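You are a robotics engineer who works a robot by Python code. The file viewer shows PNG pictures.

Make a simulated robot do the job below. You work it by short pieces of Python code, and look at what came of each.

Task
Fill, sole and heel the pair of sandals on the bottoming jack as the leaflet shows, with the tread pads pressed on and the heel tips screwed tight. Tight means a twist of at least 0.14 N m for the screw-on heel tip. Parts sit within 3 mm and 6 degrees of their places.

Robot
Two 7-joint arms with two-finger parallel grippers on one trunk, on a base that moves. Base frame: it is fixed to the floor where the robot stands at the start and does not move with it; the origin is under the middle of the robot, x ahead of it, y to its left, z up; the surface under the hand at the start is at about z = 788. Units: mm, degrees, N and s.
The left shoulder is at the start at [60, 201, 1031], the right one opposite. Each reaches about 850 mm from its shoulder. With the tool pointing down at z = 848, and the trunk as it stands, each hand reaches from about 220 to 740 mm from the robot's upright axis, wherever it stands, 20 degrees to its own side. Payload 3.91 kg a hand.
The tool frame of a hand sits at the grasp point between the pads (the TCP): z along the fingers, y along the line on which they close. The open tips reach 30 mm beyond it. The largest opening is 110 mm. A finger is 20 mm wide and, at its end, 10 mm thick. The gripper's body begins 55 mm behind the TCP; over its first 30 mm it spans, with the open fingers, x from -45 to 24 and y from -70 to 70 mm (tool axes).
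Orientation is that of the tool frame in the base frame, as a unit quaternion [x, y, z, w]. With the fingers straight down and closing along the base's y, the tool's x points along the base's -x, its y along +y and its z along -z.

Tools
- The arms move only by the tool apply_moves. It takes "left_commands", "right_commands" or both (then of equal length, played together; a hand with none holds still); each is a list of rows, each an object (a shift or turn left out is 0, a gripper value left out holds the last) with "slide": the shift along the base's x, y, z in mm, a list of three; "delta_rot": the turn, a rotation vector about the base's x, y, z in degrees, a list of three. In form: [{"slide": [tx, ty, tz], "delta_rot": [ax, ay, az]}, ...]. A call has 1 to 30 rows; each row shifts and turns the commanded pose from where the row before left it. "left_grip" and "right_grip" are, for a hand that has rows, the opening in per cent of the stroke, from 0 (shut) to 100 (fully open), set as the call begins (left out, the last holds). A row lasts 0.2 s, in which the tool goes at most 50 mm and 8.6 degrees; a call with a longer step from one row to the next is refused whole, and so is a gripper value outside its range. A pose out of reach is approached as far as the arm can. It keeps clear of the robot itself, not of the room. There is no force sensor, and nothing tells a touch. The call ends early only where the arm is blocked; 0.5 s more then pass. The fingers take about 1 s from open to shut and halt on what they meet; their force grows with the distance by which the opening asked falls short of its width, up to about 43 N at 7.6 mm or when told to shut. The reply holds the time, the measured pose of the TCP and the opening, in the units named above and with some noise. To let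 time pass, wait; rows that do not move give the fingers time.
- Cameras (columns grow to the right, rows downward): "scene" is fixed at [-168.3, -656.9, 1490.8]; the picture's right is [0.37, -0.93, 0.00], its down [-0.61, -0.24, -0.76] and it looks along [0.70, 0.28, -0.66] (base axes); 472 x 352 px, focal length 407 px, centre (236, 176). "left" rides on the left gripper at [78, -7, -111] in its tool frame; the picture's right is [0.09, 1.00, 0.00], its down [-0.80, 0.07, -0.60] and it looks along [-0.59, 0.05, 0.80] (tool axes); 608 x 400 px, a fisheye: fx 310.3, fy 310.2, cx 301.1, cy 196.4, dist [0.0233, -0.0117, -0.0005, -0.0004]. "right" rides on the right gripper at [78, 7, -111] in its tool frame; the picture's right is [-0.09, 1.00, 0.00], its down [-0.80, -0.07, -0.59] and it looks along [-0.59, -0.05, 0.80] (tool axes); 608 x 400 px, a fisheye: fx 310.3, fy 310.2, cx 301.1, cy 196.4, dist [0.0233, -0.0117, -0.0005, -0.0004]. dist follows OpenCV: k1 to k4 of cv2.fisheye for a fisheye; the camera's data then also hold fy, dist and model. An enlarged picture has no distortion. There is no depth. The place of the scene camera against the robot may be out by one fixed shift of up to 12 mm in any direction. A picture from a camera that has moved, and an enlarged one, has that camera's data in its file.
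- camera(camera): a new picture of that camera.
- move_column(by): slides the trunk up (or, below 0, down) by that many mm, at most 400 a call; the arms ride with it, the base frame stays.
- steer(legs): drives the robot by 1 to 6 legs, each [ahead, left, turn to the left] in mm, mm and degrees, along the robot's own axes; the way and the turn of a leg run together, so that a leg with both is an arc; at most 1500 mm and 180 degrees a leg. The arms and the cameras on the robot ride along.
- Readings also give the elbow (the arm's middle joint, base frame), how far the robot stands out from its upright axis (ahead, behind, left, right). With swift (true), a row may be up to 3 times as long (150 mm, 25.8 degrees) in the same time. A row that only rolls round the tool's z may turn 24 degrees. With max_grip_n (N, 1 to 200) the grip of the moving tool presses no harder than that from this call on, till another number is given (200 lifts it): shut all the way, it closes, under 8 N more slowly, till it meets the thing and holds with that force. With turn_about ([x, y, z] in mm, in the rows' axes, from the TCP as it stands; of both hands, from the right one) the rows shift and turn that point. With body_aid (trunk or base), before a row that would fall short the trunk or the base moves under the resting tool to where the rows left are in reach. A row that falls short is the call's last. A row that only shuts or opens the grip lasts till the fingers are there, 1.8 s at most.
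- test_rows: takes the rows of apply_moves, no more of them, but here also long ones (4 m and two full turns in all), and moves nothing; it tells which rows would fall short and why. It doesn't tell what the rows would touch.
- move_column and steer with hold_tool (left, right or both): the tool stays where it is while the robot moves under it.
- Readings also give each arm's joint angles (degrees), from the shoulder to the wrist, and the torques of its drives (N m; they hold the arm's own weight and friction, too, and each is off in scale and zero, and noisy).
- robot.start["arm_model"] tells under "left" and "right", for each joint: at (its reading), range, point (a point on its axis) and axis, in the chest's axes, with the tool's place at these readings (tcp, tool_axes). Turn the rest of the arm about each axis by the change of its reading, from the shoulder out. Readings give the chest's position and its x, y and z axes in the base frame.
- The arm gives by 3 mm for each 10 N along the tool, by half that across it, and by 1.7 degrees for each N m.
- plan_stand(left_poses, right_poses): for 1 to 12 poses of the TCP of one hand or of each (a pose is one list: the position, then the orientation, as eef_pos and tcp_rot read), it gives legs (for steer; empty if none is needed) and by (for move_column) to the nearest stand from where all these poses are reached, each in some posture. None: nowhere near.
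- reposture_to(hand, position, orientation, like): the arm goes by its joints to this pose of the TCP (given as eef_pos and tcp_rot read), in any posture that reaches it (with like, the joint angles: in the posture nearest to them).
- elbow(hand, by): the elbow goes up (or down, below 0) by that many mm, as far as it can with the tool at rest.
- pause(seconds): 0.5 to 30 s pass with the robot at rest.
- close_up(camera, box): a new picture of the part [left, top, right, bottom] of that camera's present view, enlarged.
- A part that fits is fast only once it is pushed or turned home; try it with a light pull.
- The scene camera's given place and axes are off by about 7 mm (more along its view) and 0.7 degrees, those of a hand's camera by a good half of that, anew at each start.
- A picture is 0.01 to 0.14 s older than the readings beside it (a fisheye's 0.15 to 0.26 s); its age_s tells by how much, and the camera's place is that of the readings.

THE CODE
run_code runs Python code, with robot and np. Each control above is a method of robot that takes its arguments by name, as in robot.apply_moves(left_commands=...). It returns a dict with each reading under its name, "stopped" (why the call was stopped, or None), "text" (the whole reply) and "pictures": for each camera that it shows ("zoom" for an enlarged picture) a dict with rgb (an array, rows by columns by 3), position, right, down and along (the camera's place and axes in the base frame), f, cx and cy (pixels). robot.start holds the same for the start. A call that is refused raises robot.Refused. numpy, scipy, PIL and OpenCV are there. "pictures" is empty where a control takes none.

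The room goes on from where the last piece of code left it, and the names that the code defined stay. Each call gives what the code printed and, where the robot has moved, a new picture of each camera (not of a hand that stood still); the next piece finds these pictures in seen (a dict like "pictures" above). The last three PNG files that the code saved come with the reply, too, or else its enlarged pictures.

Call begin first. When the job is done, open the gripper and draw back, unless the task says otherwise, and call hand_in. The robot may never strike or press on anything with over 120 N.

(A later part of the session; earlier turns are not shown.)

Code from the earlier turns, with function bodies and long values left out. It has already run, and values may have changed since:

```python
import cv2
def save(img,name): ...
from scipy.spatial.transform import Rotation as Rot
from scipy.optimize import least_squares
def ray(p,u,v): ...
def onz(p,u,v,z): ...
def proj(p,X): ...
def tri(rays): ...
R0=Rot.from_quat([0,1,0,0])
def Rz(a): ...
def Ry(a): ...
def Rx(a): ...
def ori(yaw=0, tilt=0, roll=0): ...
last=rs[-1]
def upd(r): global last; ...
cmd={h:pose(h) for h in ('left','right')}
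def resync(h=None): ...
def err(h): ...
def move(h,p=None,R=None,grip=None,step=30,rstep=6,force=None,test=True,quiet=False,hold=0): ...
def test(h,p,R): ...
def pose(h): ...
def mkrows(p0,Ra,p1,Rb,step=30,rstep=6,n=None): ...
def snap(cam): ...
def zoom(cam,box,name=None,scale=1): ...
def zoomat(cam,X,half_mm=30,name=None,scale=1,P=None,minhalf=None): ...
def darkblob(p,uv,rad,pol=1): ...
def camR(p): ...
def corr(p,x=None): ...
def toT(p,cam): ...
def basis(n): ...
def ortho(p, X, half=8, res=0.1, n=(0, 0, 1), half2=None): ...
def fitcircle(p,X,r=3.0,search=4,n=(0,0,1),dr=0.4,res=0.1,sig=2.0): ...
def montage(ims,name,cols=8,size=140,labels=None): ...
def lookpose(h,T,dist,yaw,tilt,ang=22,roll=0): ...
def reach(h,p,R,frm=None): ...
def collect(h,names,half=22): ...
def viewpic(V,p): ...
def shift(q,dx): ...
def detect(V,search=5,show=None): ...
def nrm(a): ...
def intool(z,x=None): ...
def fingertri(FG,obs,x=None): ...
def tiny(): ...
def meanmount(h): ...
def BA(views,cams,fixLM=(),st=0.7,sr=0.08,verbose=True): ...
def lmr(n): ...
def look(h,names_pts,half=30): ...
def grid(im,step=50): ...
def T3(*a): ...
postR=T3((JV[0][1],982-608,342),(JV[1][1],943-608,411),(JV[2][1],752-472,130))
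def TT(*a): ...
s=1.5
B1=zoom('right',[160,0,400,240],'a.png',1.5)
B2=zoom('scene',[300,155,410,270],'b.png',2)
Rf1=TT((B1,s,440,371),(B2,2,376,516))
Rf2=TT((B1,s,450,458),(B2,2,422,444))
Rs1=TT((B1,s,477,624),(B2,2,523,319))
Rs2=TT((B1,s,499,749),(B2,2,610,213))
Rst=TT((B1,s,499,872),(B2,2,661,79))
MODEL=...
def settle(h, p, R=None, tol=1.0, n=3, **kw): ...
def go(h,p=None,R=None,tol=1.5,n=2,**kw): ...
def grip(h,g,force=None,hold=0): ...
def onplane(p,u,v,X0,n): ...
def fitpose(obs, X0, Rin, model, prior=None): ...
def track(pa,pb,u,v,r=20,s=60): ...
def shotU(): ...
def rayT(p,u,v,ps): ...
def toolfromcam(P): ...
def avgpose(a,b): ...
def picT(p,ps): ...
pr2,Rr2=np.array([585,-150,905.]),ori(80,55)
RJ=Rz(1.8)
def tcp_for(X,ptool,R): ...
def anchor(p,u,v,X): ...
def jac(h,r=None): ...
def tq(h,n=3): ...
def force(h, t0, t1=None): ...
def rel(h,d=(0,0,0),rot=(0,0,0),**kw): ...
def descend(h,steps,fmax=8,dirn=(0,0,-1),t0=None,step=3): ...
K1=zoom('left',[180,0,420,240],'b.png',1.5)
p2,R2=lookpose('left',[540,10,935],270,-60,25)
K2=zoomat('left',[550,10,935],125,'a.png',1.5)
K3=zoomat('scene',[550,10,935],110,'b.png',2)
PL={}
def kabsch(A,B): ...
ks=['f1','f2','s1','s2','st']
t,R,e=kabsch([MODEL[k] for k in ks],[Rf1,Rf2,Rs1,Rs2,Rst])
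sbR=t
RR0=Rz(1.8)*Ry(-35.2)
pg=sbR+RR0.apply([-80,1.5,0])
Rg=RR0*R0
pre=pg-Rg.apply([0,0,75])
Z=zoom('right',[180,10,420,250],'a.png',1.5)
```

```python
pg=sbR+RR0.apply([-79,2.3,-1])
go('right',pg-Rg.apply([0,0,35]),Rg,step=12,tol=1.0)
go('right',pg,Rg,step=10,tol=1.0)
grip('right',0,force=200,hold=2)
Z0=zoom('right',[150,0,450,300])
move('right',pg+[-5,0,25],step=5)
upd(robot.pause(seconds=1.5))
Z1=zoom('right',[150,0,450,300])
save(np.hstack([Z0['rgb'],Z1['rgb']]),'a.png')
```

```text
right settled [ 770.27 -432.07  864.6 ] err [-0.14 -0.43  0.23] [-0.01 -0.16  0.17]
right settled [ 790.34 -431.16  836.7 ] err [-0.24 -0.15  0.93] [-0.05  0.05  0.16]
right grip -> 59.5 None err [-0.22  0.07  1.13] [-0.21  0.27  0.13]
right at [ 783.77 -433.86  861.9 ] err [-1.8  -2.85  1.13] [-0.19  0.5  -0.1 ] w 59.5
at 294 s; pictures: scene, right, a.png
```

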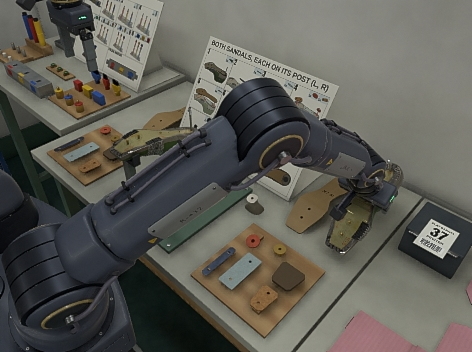

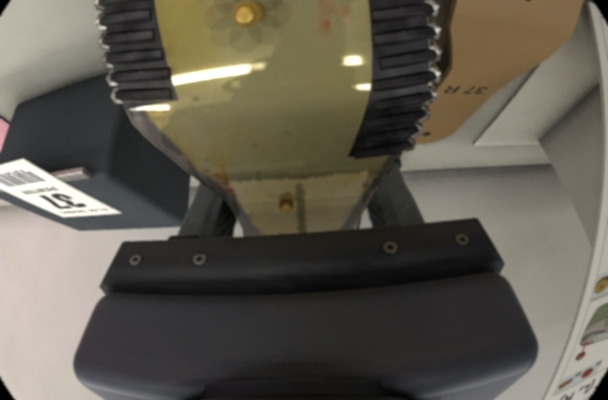

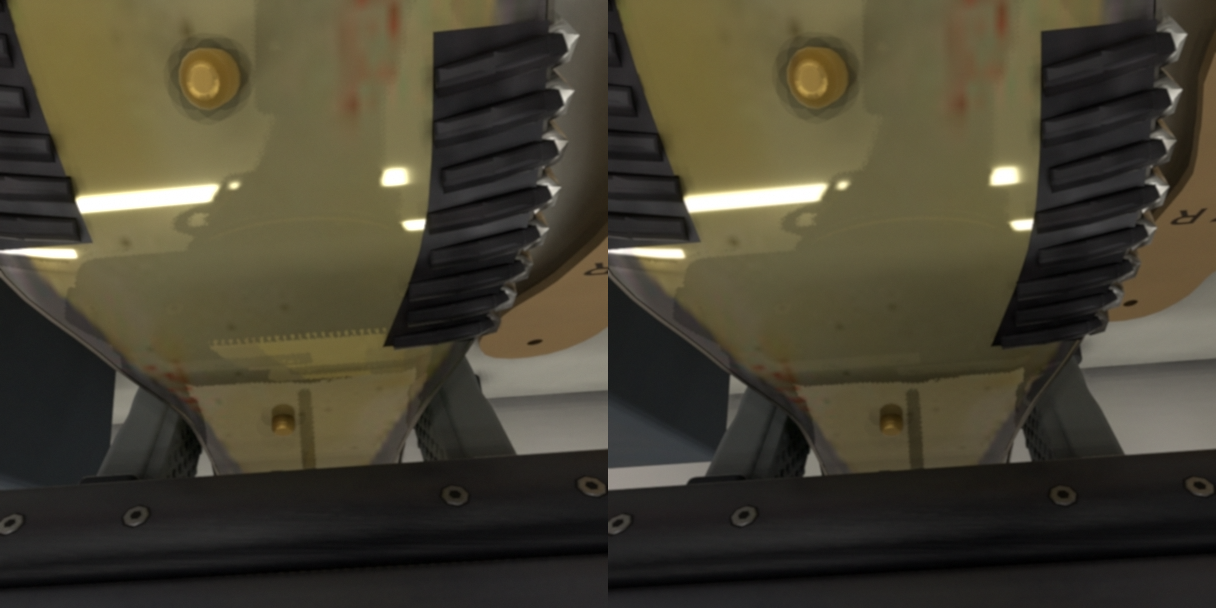

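```python
move('right',[740,-432,960],step=15)
move('right',[600,-380,1110],ori(1.8,0),step=20,rstep=3)
pl,Rl=np.array([510,90,1100.]),ori(-60,90)
print(reach('left',pl,Rl))
go('left',pl,Rl)
UR=[]
def shotU2():
    upd(robot.pause(seconds=0.8)); ps=pose('right'); Pl=snap('right')
    z=zoomat('left',ps[0]+ps[1].apply([-52,0,75]),35); zz=zoomat('left',ps[0]+ps[1].apply([-40,0,0]),100)
    UR.append((z,zz,avgpose(ps,toolfromcam(Pl))))
move('right',[560,-300,1180],ori(0,0),step=20)
move('right',[560,-230,1190],Rx(65)*ori(0,0),step=15,rstep=3); shotU2()
move('right',[560,-170,1210],Rx(25)*ori(0,0),step=15,rstep=3); shotU2()
move('right',[560,-170,1180],ori(0,0),step=15,rstep=3); shotU2()
for i,nm in enumerate('abc'): save(np.hstack([UR[i][0]['rgb'],UR[i][1]['rgb']]),nm+'.png')
```

```text
right at [ 738.84 -434.54  960.8 ] err [-1.16 -2.54  0.8 ] [-0.07  0.3   0.06] w 59.5
right at [ 601.74 -380.61 1112.6 ] err [ 1.74 -0.61  2.6 ] [ 0.02 -0.11 -0.02] w 59.5
(True, 'every row is in reach')
left settled [ 510.52   88.96 1099.4 ] err [ 0.52 -1.04 -0.6 ] [ 0.2  -0.16  0.08]
right at [ 559.73 -298.1  1183.7 ] err [-0.27  1.9   3.7 ] [0.07 0.25 0.25] w 59.5
right at [ 560.76 -231.58 1192.7 ] err [ 0.76 -1.58  2.7 ] [-0.32  0.05 -0.08] w 59.5
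right at [ 558.89 -171.68 1211.  ] err [-1.11 -1.68  1.  ] [-0.1  -0.28  0.13] w 59.5
right at [ 559.28 -171.3  1183.4 ] err [-0.72 -1.3   3.4 ] [-0.02  0.11 -0.09] w 59.5
at 317 s; pictures: scene, right, left, a.png, b.png, c.png
```

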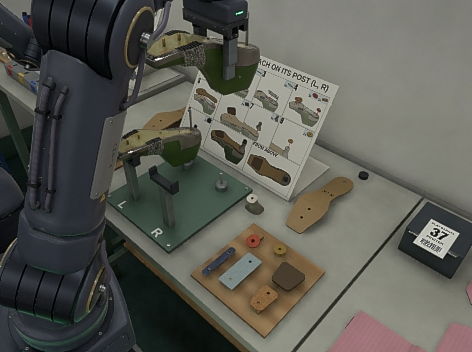

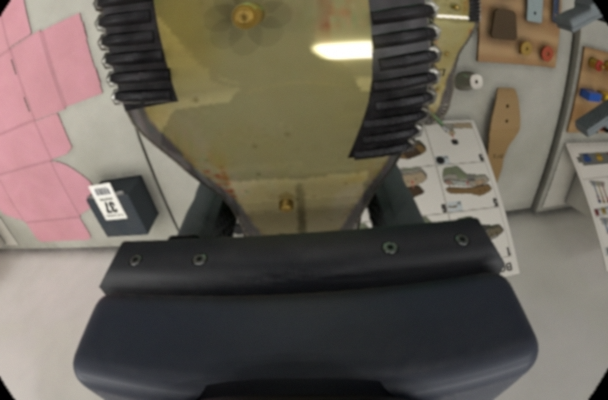

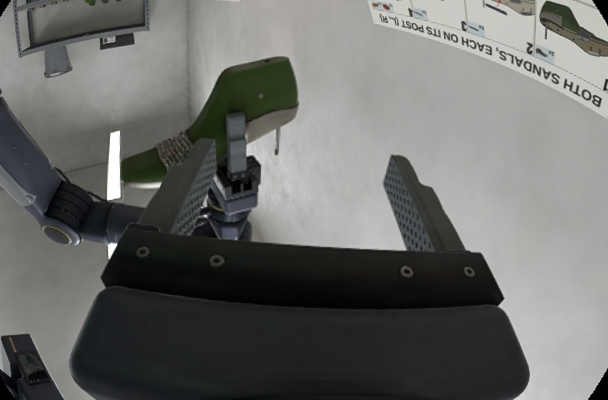

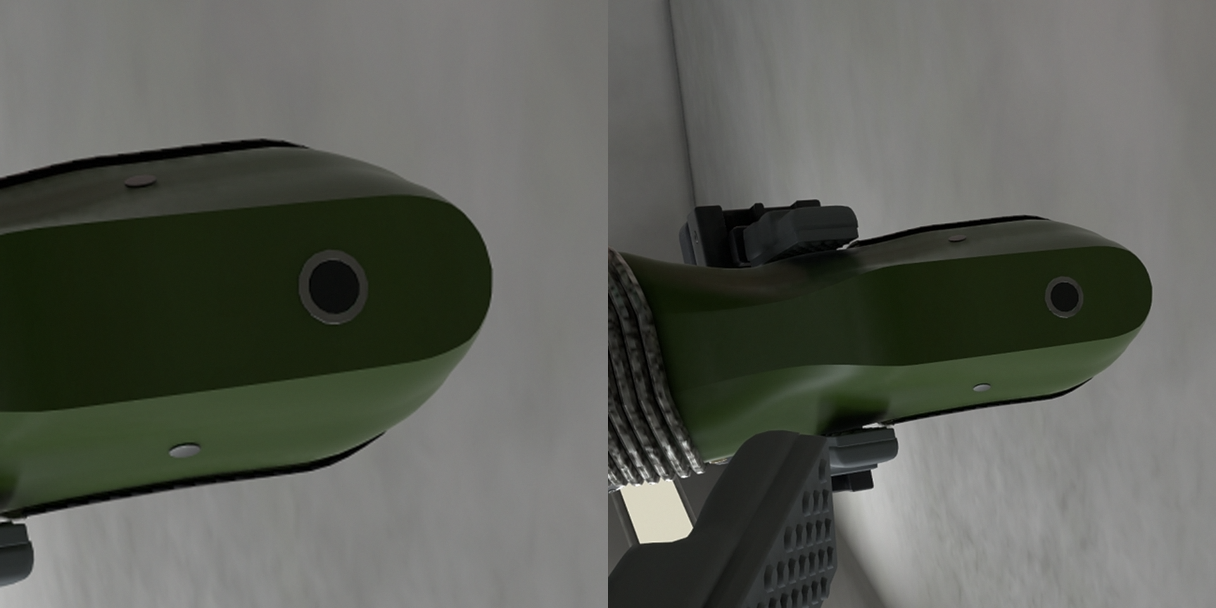

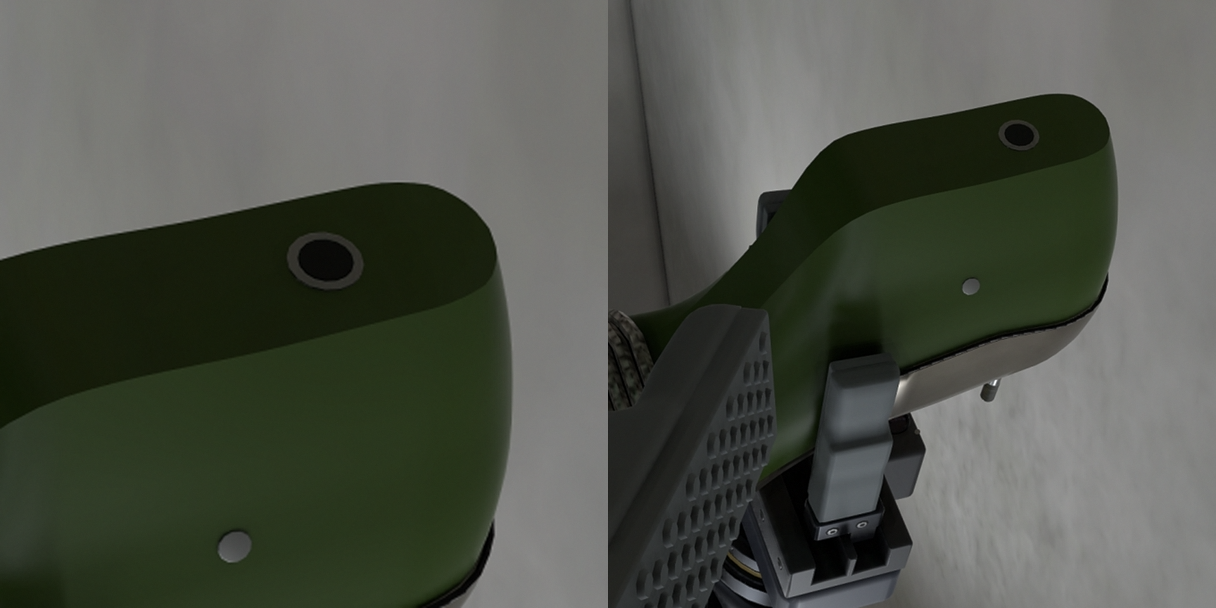

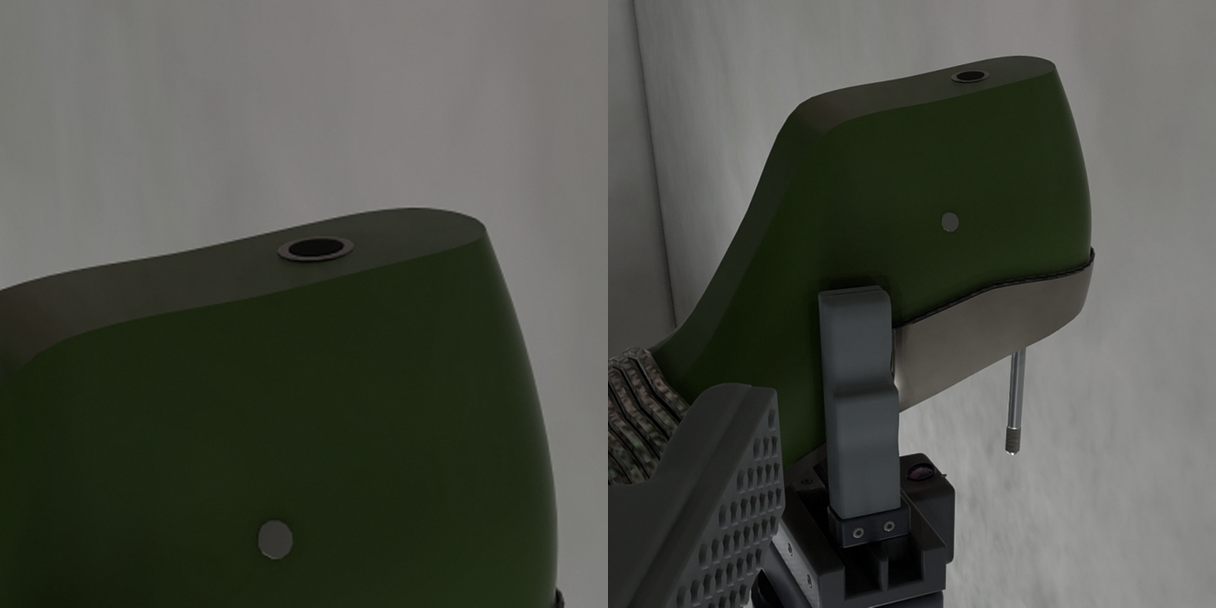

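```python
PS=[u[2] for u in UR]
sockR,e=tri([rayT(UR[i][0],*uv,PS[i]) for i,uv in enumerate([(333.5,287),(325.5,260.5),(315.5,248.5)])]); print('socket',sockR,e)
rivR,e=tri([rayT(UR[i][0],*uv,PS[i]) for i,uv in enumerate([(184.5,451),(234.5,546.5),(275.5,540)])]); print('rivet',rivR,e)
stT,e=tri([rayT(UR[1][1],987-608,399,PS[1]),rayT(UR[2][1],1012-608,452,PS[2])]); print('st',stT,e)
o,d=rayT(UR[0][0],141,182,PS[0]); rivR2=o+d*(rivR[2]-o[2])/d[2]; print(rivR2)
Zh=intool(zoom('right',[150,0,450,300]))
M2={k:v*[1,-1,1] for k,v in MODEL.items()}
Xh_,Rh_=fitpose([(Zh,'f2',203,77),(Zh,'s1',283,428),(Zh,'strap',386,345),(Zh,'strapf',434,32),(Zh,'strap2',90,242),(picT(UR[2][1],PS[2]),'st',404,452)],np.array([-80,-1.5,0]),R0.inv(),M2)
print(Xh_,Rh_.inv().apply(sockR-Xh_))
p2,R2=lookpose('left',[615,-117,860],380,-75,33); print(p2,reach('left',p2,R2))
go('left',p2+[0,30,50],R2); go('left',p2,R2)
Rp=RJ*Ry(0.3)*R0
hv=tcp_for(postR+[0,0,25],sockR,Rp); print(hv)
go('right',hv+[0,0,70],Rp,step=20); go('right',hv,Rp,step=12,tol=1.0)
upd(robot.pause(seconds=0.8))
O1=zoomat('left',postR+[-10,0,25],50,'a.png'); O3=zoomat('scene',postR+[-10,0,30],50,'b.png',2)
```

```text
socket [-53.69  -3.31  83.07] [0.35150067052751394, 0.6648629220993811, 0.4439287861120396]
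rivet [-36.62  20.64  44.97] [0.42140217968462984, 0.7210365461027468, 0.48606272430850994]
st [-75.16  -1.11 -57.02] [0.10850479104555348, 0.10850479104557224]
[-36.66 -27.26  44.97]
fit shift [ 0.96 -1.45 -0.75] rot [-1.92 -1.1   0.75] res [0.55 0.26 0.69 0.26 0.74 0.74]
[-79.04  -2.95  -0.75] [-26.94  -3.49 -83.25]
[ 573.77   63.9  1027.35] (True, 'every row is in reach')
left settled [ 574.     94.24 1078.2 ] err [0.22 0.34 0.85] [ 0.02  0.14 -0.17]
left settled [ 573.75   64.4  1026.1 ] err [-0.02  0.5  -1.25] [-0.08 -0.06 -0.12]
[ 569.14 -115.81  949.48]
right settled [ 570.09 -116.44 1020.5 ] err [ 0.95 -0.63  1.02] [-0.17  0.01  0.21]
right settled [ 569.38 -114.46  950.1 ] err [0.24 1.35 0.62] [-0.15 -0.1  -0.13]
at 329 s; pictures: scene, right, left, a.png, b.png
```

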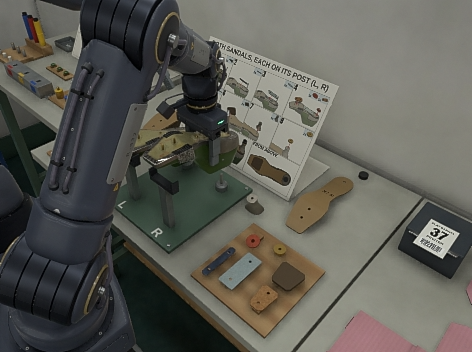

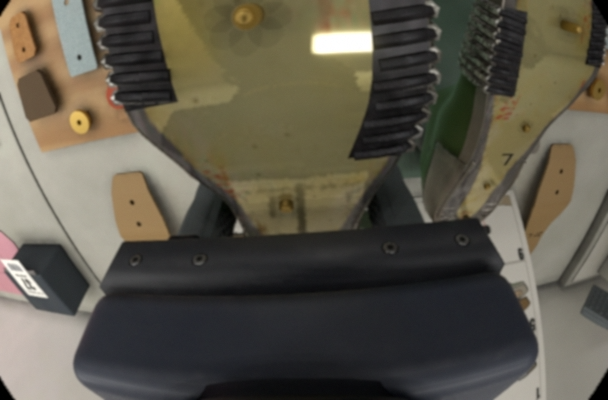

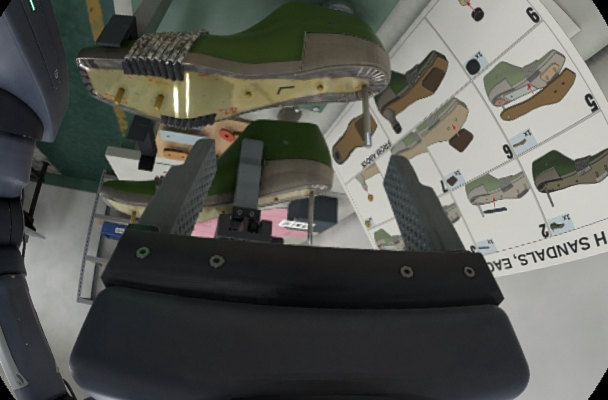

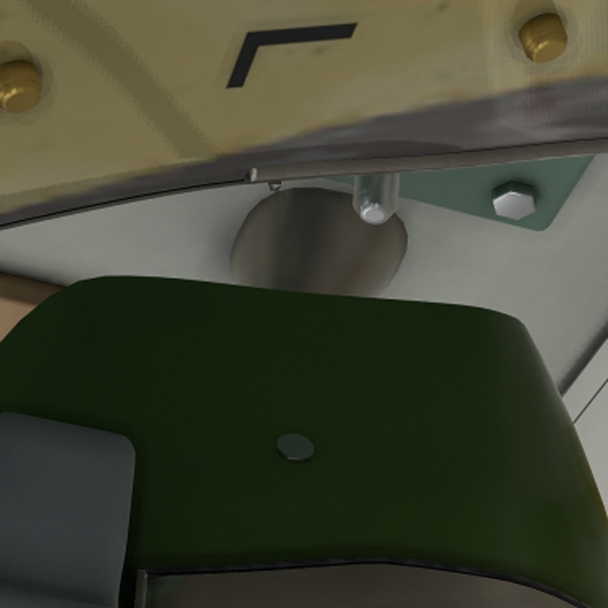

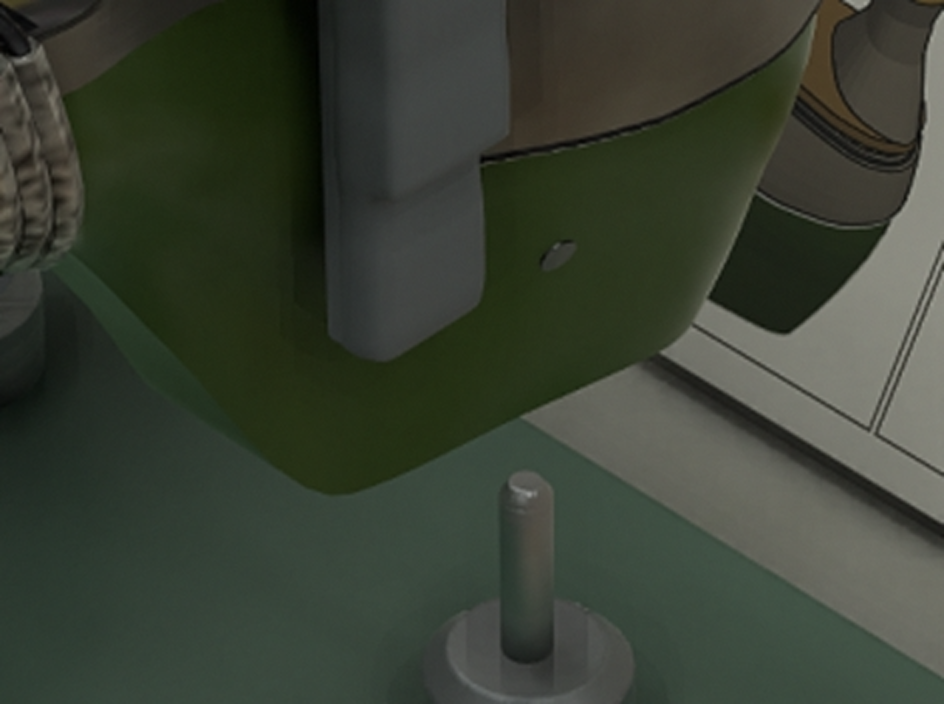

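```python
a1=anchor(O1,372,215,postR); a3=anchor(O3,525/2,481/2,postR)
Rt=pose('right')[1]
r1=ray(a1,295.5,447); r3=ray(a3,558/2,255/2)
Xs,e=tri([(r1[0]+Rt.apply(sockR-rivR),r1[1]),(r3[0]+Rt.apply(sockR-rivR2),r3[1])]); d=Xs-postR; print(d,e)
if np.linalg.norm(d[:2])<4:
    rel('right',(-d[0],-d[1],-(d[2]-9)),step=5)
    t0=tq('right')
    descend('right',[4,4,3,3,3,4,4,4,3,2,2,2,2],t0=t0,fmax=6)
zoomat('scene',postR+[-90,0,70],130,'b.png',2)
```

```text
[ 0.44  0.38 25.72] [0.3141033048523131, 0.31410330485232063]
4.0 pos [ 569.01 -116.45  929.1 ] err [ 0.31 -0.26  0.34] F [-0.17 -0.03  0.21]
8.0 pos [ 569.58 -115.46  924.8 ] err [0.88 0.73 0.04] F [ 0.33  0.17 -0.89]
11.0 pos [ 568.61 -115.75  922.  ] err [-0.08  0.44  0.24] F [0.09 0.13 0.07]
14.0 pos [ 568.79 -116.44  920.7 ] err [ 0.09 -0.24  1.94] F [ 0.32  0.34 -0.71]
17.0 pos [ 568.29 -117.07  916.8 ] err [-0.4  -0.88  1.04] F [ 0.11  1.12 -0.96]
21.0 pos [ 568.36 -116.18  913.7 ] err [-0.34  0.01  1.94] F [-0.09 -0.08  1.1 ]
25.0 pos [ 569.2  -116.92  908.1 ] err [ 0.5  -0.72  0.34] F [ 0.16 -0.67  0.6 ]
29.0 pos [ 567.96 -116.78  906.2 ] err [-0.74 -0.59  2.44] F [ 0.52 -0.18  0.07]
32.0 pos [ 569.23 -115.93  902.5 ] err [0.53 0.26 1.74] F [ 0.72 -0.37  0.45]
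34.0 pos [ 567.74 -116.    901.9 ] err [-0.95  0.19  3.14] F [ 1.12 -0.32  0.38]
36.0 pos [ 567.53 -115.22  899.3 ] err [-1.17  0.97  2.54] F [ 1.47 -1.02  0.94]
38.0 pos [ 567.62 -115.19  898.8 ] err [-1.07  1.01  4.04] F [ 1.85 -1.34  2.96]
40.0 pos [ 568.82 -115.99  898.5 ] err [0.12 0.2  5.74] F [ 1.19 -1.95  8.11]
contact
at 339 s; pictures: scene, right, b.png
```

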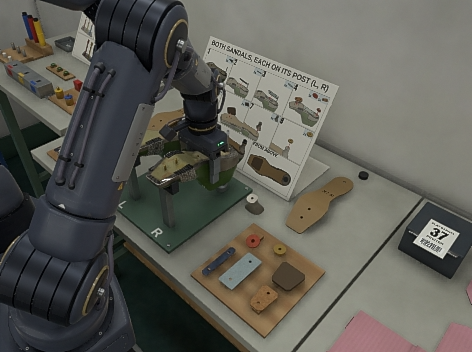

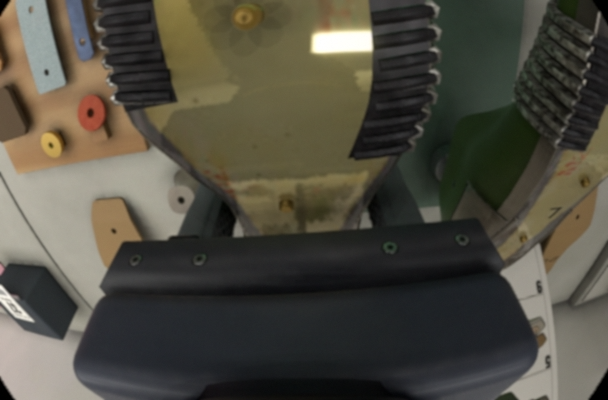

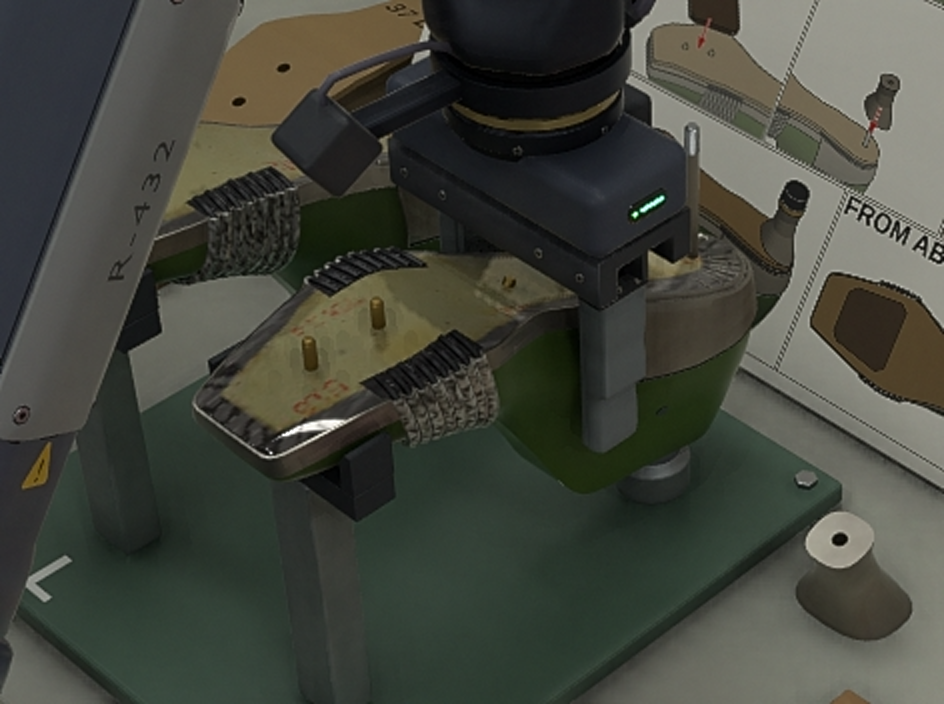

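```python
rel('right',(0,0,2.5))
grip('right',80,hold=3)
rel('right',(0,0,70),step=12)
go('right',[520,-130,1080],ori(1.8,0)); upd(robot.pause(seconds=0.6))
KR1=zoomat('right',[550,-120,935],125,'b.png',1.5)
go('right',[480,-400,1100],ori(0,0))
KR3=zoomat('scene',[555,-120,935],110,'c.png',2)
p2,R2=lookpose('left',[580,12,925],230,-85,52); print(p2,reach('left',p2,R2))
go('left',p2+[0,40,60],R2); go('left',p2,R2); upd(robot.pause(seconds=0.8))
za=zoomat('left',PL['s1'],12); zb=zoomat('left',PL['s2'],12); zc=zoomat('left',PL['st'],12); zd=zoomat('left',PL['f2'],12)
save(np.vstack([np.hstack([za['rgb'],zb['rgb']]),np.hstack([zc['rgb'],zd['rgb']])])[::-1,::-1],'a.png')
```

```text
right grip -> 87.5 None err [0.25 0.15 1.14] [ 0.34  0.36 -0.02]
right settled [ 518.93 -130.61 1079.4 ] err [-1.07 -0.61 -0.6 ] [ 0.11  0.02 -0.13]
right settled [ 479.06 -399.7  1100.  ] err [-0.94  0.3  -0.  ] [ 0.16 -0.2   0.14]
[579.51  97.88 981.52] (True, 'every row is in reach')
left settled [ 578.35  137.47 1041.4 ] err [-1.16 -0.42 -0.12] [0.05 0.15 0.23]
left settled [577.92  97.05 982.2 ] err [-1.59 -0.83  0.68] [ 0.13 -0.5   0.19]
at 356 s; pictures: scene, right, left, b.png, c.png, a.png
```

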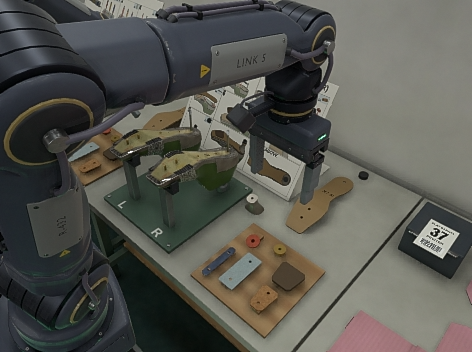

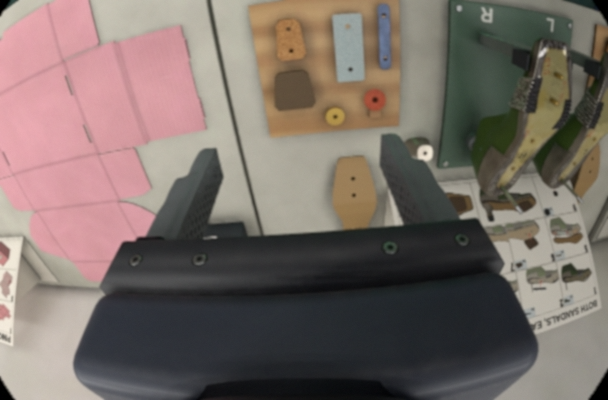

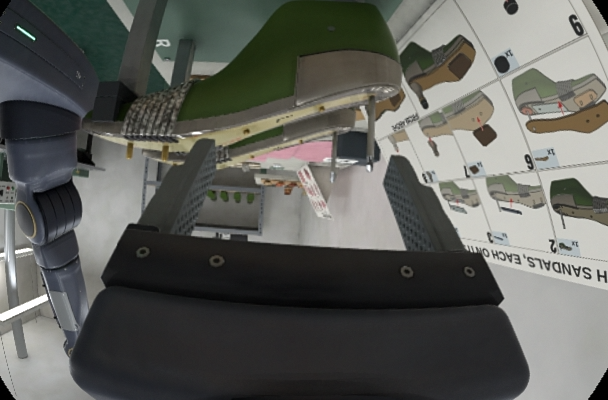

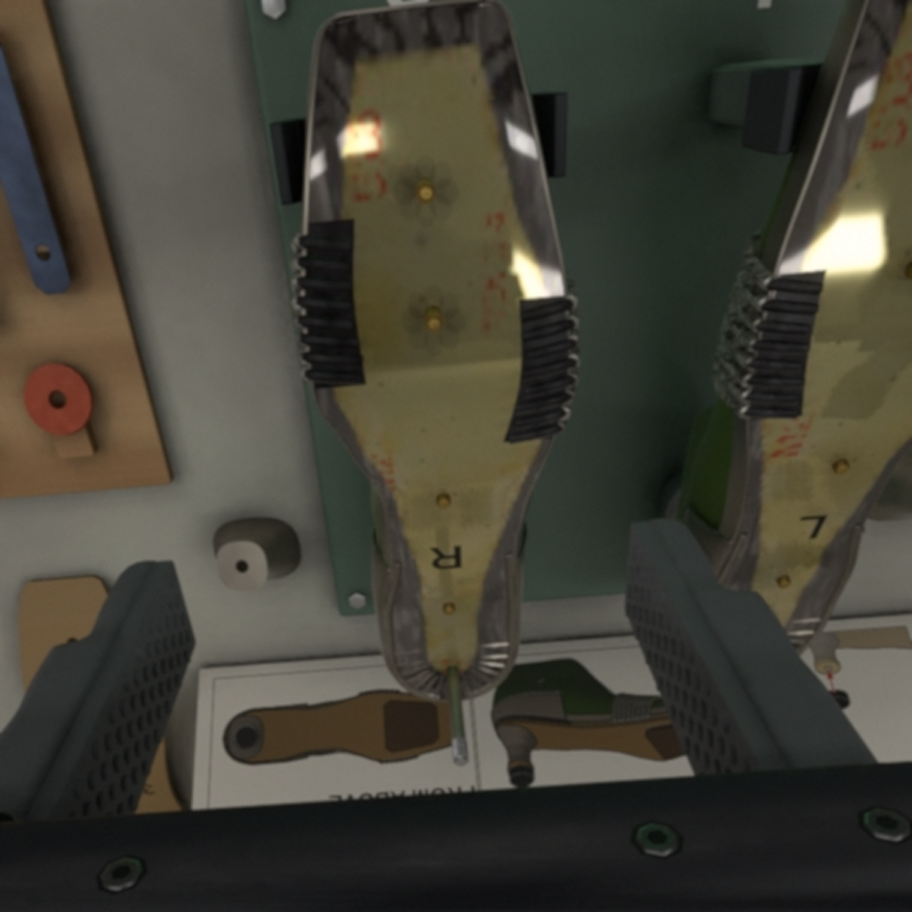

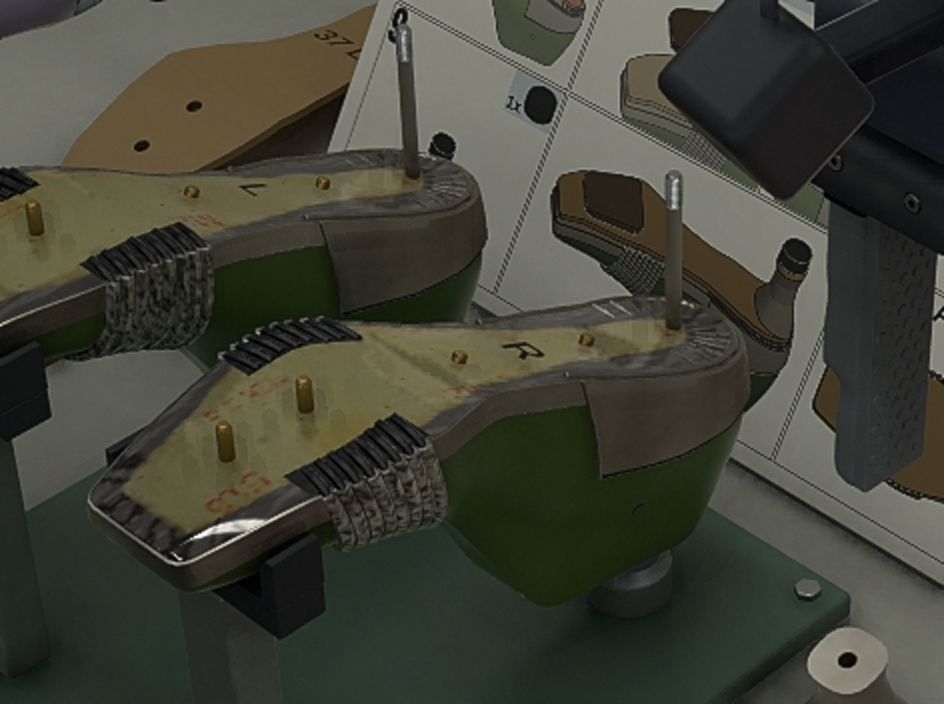

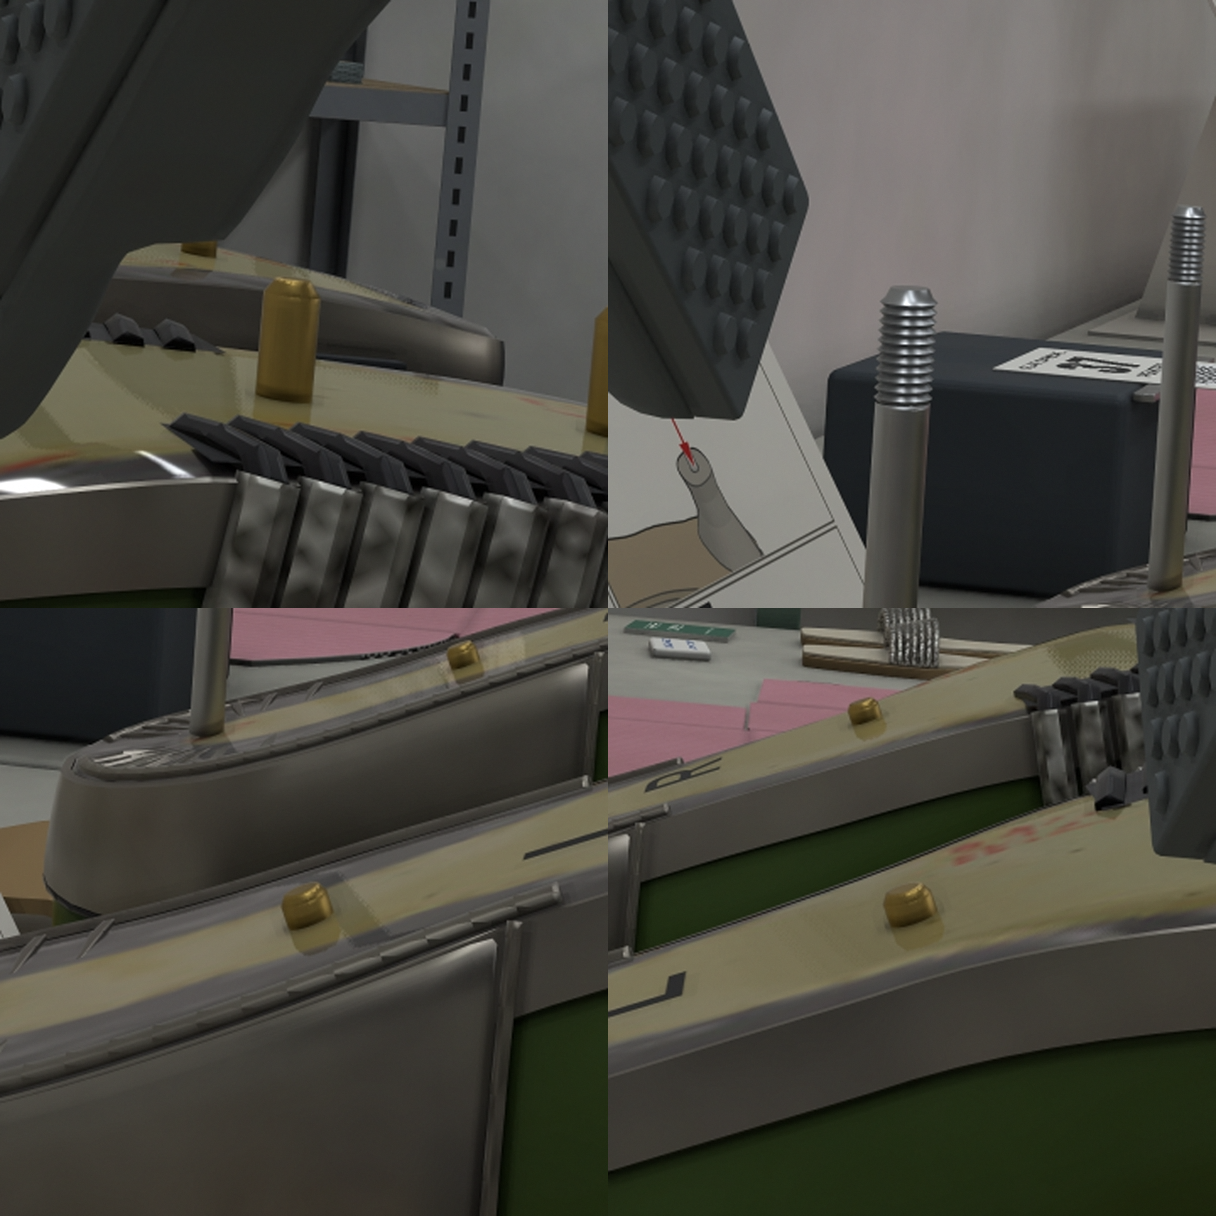

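```python
SL=22.5
RW=RJ*Ry(SL)*R0       # tool square to the waist
nW=RJ.apply([np.sin(np.radians(SL)),0,np.cos(np.radians(SL))]); eW=RJ.apply([np.cos(np.radians(SL)),0,-np.sin(np.radians(SL))])
ML=(PL['s1']+PL['s2'])/2
pA=ML+nW*65; print(pA,reach('left',pA+[0,0,60],RW))
go('left',[570,130,1060],cmd['left'][1]); go('left',pA+[0,0,60],RW); go('left',pA,RW,step=15); upd(robot.pause(seconds=0.8))
VA=zoom('left',[170,0,430,240],'a.png',1.5)
print(last['left_joint angles'])
```

```text
[600.14  13.12 984.61] (True, 'every row is in reach')
left settled [ 569.99  129.69 1060.3 ] err [-0.01 -0.31  0.3 ] [ 0.06 -0.22  0.05]
left settled [ 600.67   13.52 1045.3 ] err [0.53 0.4  0.69] [0.02 0.01 0.04]
left settled [599.32  13.39 982.2 ] err [-0.83  0.27 -2.41] [-0.28 -0.29 -0.01]
[-42.5, 59.7, -55.9, 65.7, 26.4, 96.6, -1.7]
at 365 s; pictures: scene, left, a.png
```

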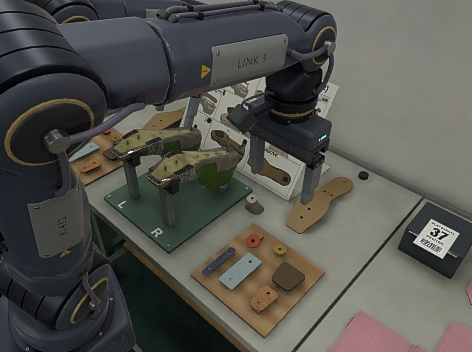

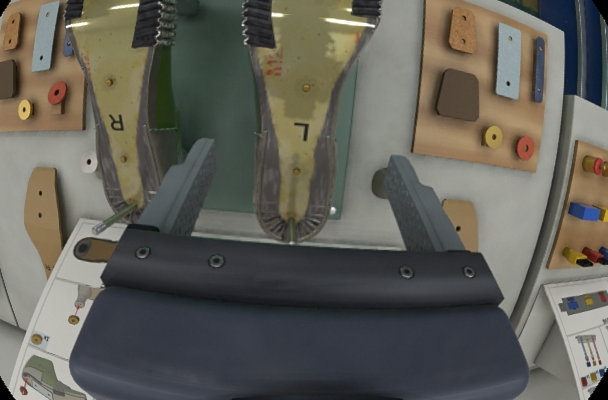

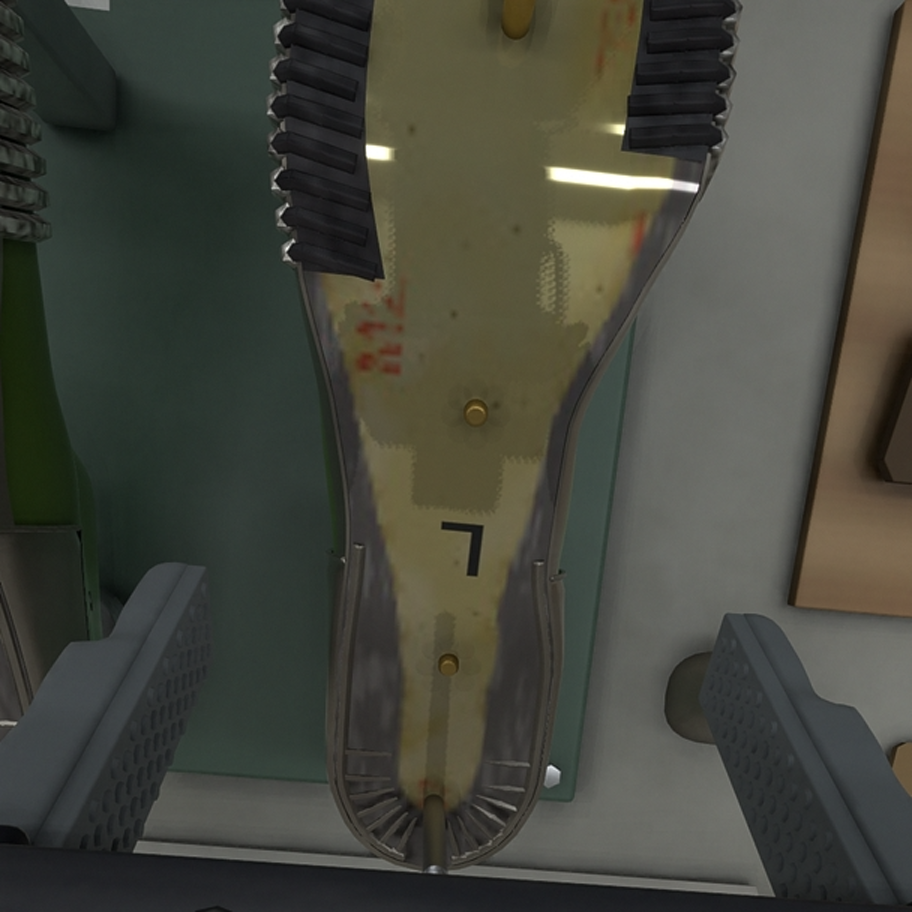

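```python
FEAT={}
def addfeat(name,p,u,v,X0,n,half=5,kind='patch',r=None):
    X=onplane(p,u,v,X0,n); FEAT[name]=dict(X=X,n=np.asarray(n,float),ref=p,uv=np.array([u,v],float),half=half,kind=kind,r=r); return X
def hp(im):
    g=np.log(im.astype(np.float32)+10); return cv2.GaussianBlur(g,(0,0),0.8)-cv2.GaussianBlur(g,(0,0),8)
def inview(p,X,m=8):
    H,W=p['rgb'].shape[:2]; uv=proj(p,X); return m<uv[0]<W-m and m<uv[1]<H-m and (X-p['position'])@p['along']>0
def match(p,name,search=3,res=0.15):
    F=FEAT[name]
    if not inview(p,F['X'],12): return None
    if F['kind']=='circle':
        c=fitcircle(p,F['X'],F['r'],search,F['n'],dr=0.15)
        return (c['uv'],min(c['q']+0.2,c['sc']/3,1),c['vis'])
    Xr=onplane(F['ref'],*F['uv'],F['X'],F['n'])
    t,_=ortho(F['ref'],Xr,F['half'],res,F['n']); w,f=ortho(p,F['X'],F['half']+search,res,F['n'])
    m=cv2.matchTemplate(hp(w),hp(t),cv2.TM_CCOEFF_NORMED); iy,ix=np.unravel_index(m.argmax(),m.shape)
    if not(0<ix<m.shape[1]-1 and 0<iy<m.shape[0]-1): return None
    sub=lambda l,c,r:0.5*(l-r)/(l-2*c+r)
    x=ix+sub(*m[iy,ix-1:ix+2])+t.shape[1]//2; y=iy+sub(*m[iy-1:iy+2,ix])+t.shape[0]//2
    vis=w.copy(); cv2.drawMarker(vis,(int(round(x)),int(round(y))),(0,255,0),cv2.MARKER_CROSS,10,1)
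    return proj(p,f(x,y)),float(m.max()),vis
def resid(q,X,uv):
    Y=(X-q['position'])@camR(q); return (Y[:2]/Y[2]-(uv-[q['cx'],q['cy']])/q['f'])*Y[2]
def rob(o,c=2): return np.sign(o)*np.sqrt(c*c*np.log1p(o**2/(c*c)))
def mapBA(views,names,st=0.9,sr=0.1,verbose=True):
    # views: dict(z=[zooms], obs=[(i,name,uv)], dx)
    X0=np.concatenate([FEAT[n]['X'] for n in names]); N=len(names)
    def res(x,det=False):
        L={n:F['X'] for n,F in FEAT.items()}; L.update(zip(names,x[:3*N].reshape(-1,3))); D=x[3*N:].reshape(-1,6); out=[];pr=[]
        for V,dx in zip(views,D):
            qs=[shift(z,dx) for z in V['z']]
            for i,n,uv in V['obs']: out.append(resid(qs[i],L[n],uv))
            pr+=list(dx[:3]/st)+list(dx[3:]/sr)
        o=np.concatenate(out)
        if det: return o.reshape(-1,2)
        return np.concatenate([rob(o/0.06),pr,(x[:3*N]-X0)/4])
    o=least_squares(res,np.concatenate([X0]+[V.get('dx',np.zeros(6)) for V in views]),max_nfev=40)
    for n,X in zip(names,o.x[:3*N].reshape(-1,3)): FEAT[n]['X']=X
    for V,dx in zip(views,o.x[3*N:].reshape(-1,6)): V['dx']=dx
    e=np.linalg.norm(res(o.x,True),axis=1)
    if verbose:
        ns=np.array([n for V in views for i,n,uv in V['obs']])
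        for n in names:
            k=ns==n; print(n,FEAT[n]['X'],k.sum(),'med %.2f max %.2f'%((np.median(e[k]),e[k].max()) if k.any() else (0,0)))
        print('view shifts',np.array([V['dx'] for V in views]).std(0))
def observe(V,names,search=3,thr=0.6,sh=None):
    V['obs']=[]
    for n in names:
        best=None
        for i,z in enumerate(V['z']):
            q=shift(z,V['dx']) if 'dx' in V else z
            if not inview(q,FEAT[n]['X'],12): continue
            if best is None or z['f']>V['z'][best]['f']: best=i
        if best is None: continue
        q=shift(V['z'][best],V['dx']) if 'dx' in V else V['z'][best]
        m=match(q,n,search)
        if m is None: continue
        if sh is not None: sh.append((m[2],'%s %.2f'%(n,m[1])))
        if m[1]>thr: V['obs'].append((best,n,m[0]))
def showm(sh,name='m.png',cols=11,size=100): montage([s[0] for s in sh],name,cols,size,[s[1] for s in sh])
base=ML-3*nW
for nm,(u,v,hf) in dict(Lstrap=(384,279,4),Lstamp=(380,350,6),Lcc1=(359,546,3.5),Lcc2=(539,563,3.5),Lletter=(465,545,7),LpleatA=(372,785,6),LpleatB=(502,795,6),Ls1=(476,414,3),Ls2=(449,667,3)).items():
    addfeat(nm,VA,u/1.5,v/1.5,ML if nm in('Ls1','Ls2') else base,nW,hf)
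addfeat('Lstrap2',VA,622/1.5,151/1.5,[0,0,950],[0,0,1],4)
MV=[dict(z=[VA,zoomat('left',PL['s1'],14),zoomat('left',PL['s2'],14)])]
save(np.hstack([MV[0]['z'][1]['rgb'],MV[0]['z'][2]['rgb']]),'a.png')
for d,R in [((0,45,10),RW),((0,-45,10),RW),((-45,0,35),RW),((-75,0,45),RJ*R0)]:
    go('left',pA+d,R,step=20); upd(robot.pause(seconds=0.6))
    MV.append(dict(z=[zoomat('left',ML+[-10,0,5],85),zoomat('left',PL['s1'],14),zoomat('left',PL['s2'],14)]))
```

```text
left settled [600.43  58.2  994.6 ] err [ 0.28  0.08 -0.01] [0.13 0.15 0.13]
left settled [599.49 -31.64 996.6 ] err [-0.65  0.24  1.99] [-0.07 -0.12  0.06]
left settled [ 554.58   13.02 1019.8 ] err [-0.56 -0.1   0.19] [-0.07 -0.12  0.06]
left settled [ 524.75   14.02 1030.3 ] err [-0.39  0.91  0.69] [-0.05  0.22  0.09]
at 375 s; pictures: scene, left, a.png
```

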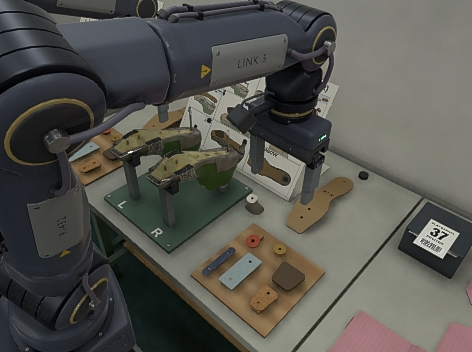

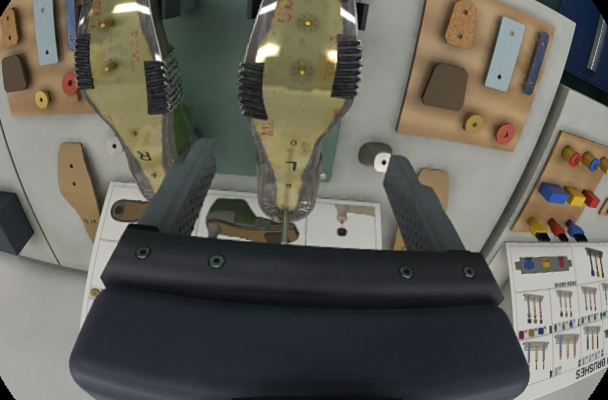

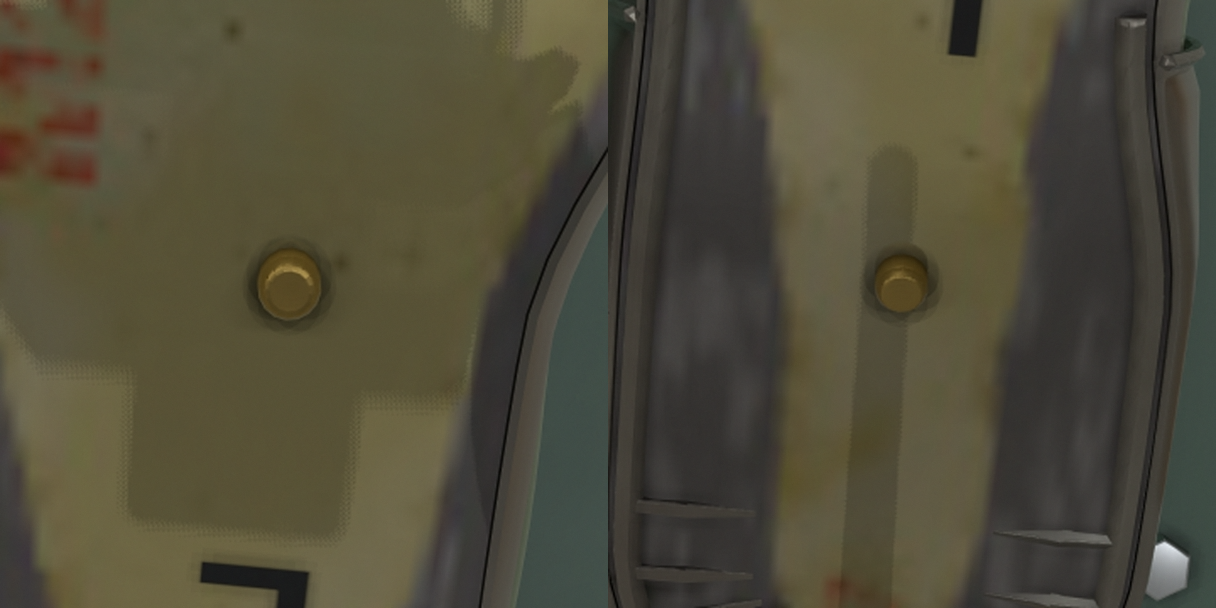

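```python
addfeat('Ls1',MV[0]['z'][1],289,291,ML,nW,2.2); addfeat('Ls2',MV[0]['z'][2],293,291,ML,nW,2.2)
LF=[n for n in FEAT if n[0]=='L']
for it,sr_ in enumerate((3.5,2,1.5)):
    sh=[]
    for V in MV: observe(V,LF,sr_,0.55,sh)
    mapBA(MV,LF,verbose=it==2)
showm(sh,cols=10)
print(np.linalg.norm(FEAT['Ls1']['X']-FEAT['Ls2']['X']))
```

```text
Lstrap [526.59  -9.48 943.3 ] 5 med 0.06 max 0.08
Lstamp [538.1   -9.35 938.24] 3 med 0.02 max 0.40
Lcc1 [576.38 -10.99 922.05] 4 med 0.03 max 0.15
Lcc2 [575.27  29.5  921.86] 3 med 0.04 max 0.04
Lletter [573.24  12.31 923.44] 5 med 0.05 max 0.87
LpleatA [639.25  -3.32 896.8 ] 2 med 0.30 max 0.57
LpleatB [638.21  31.56 896.92] 4 med 0.06 max 0.11
Ls1 [547.49  10.63 936.71] 5 med 0.04 max 0.12
Ls2 [602.63  12.32 913.48] 5 med 0.04 max 0.07
Lstrap2 [502.4   29.81 950.16] 4 med 0.07 max 0.10
view shifts [0.76 0.39 0.73 0.02 0.03 0.04]
59.85074103308288
at 375 s; pictures: m.png
```

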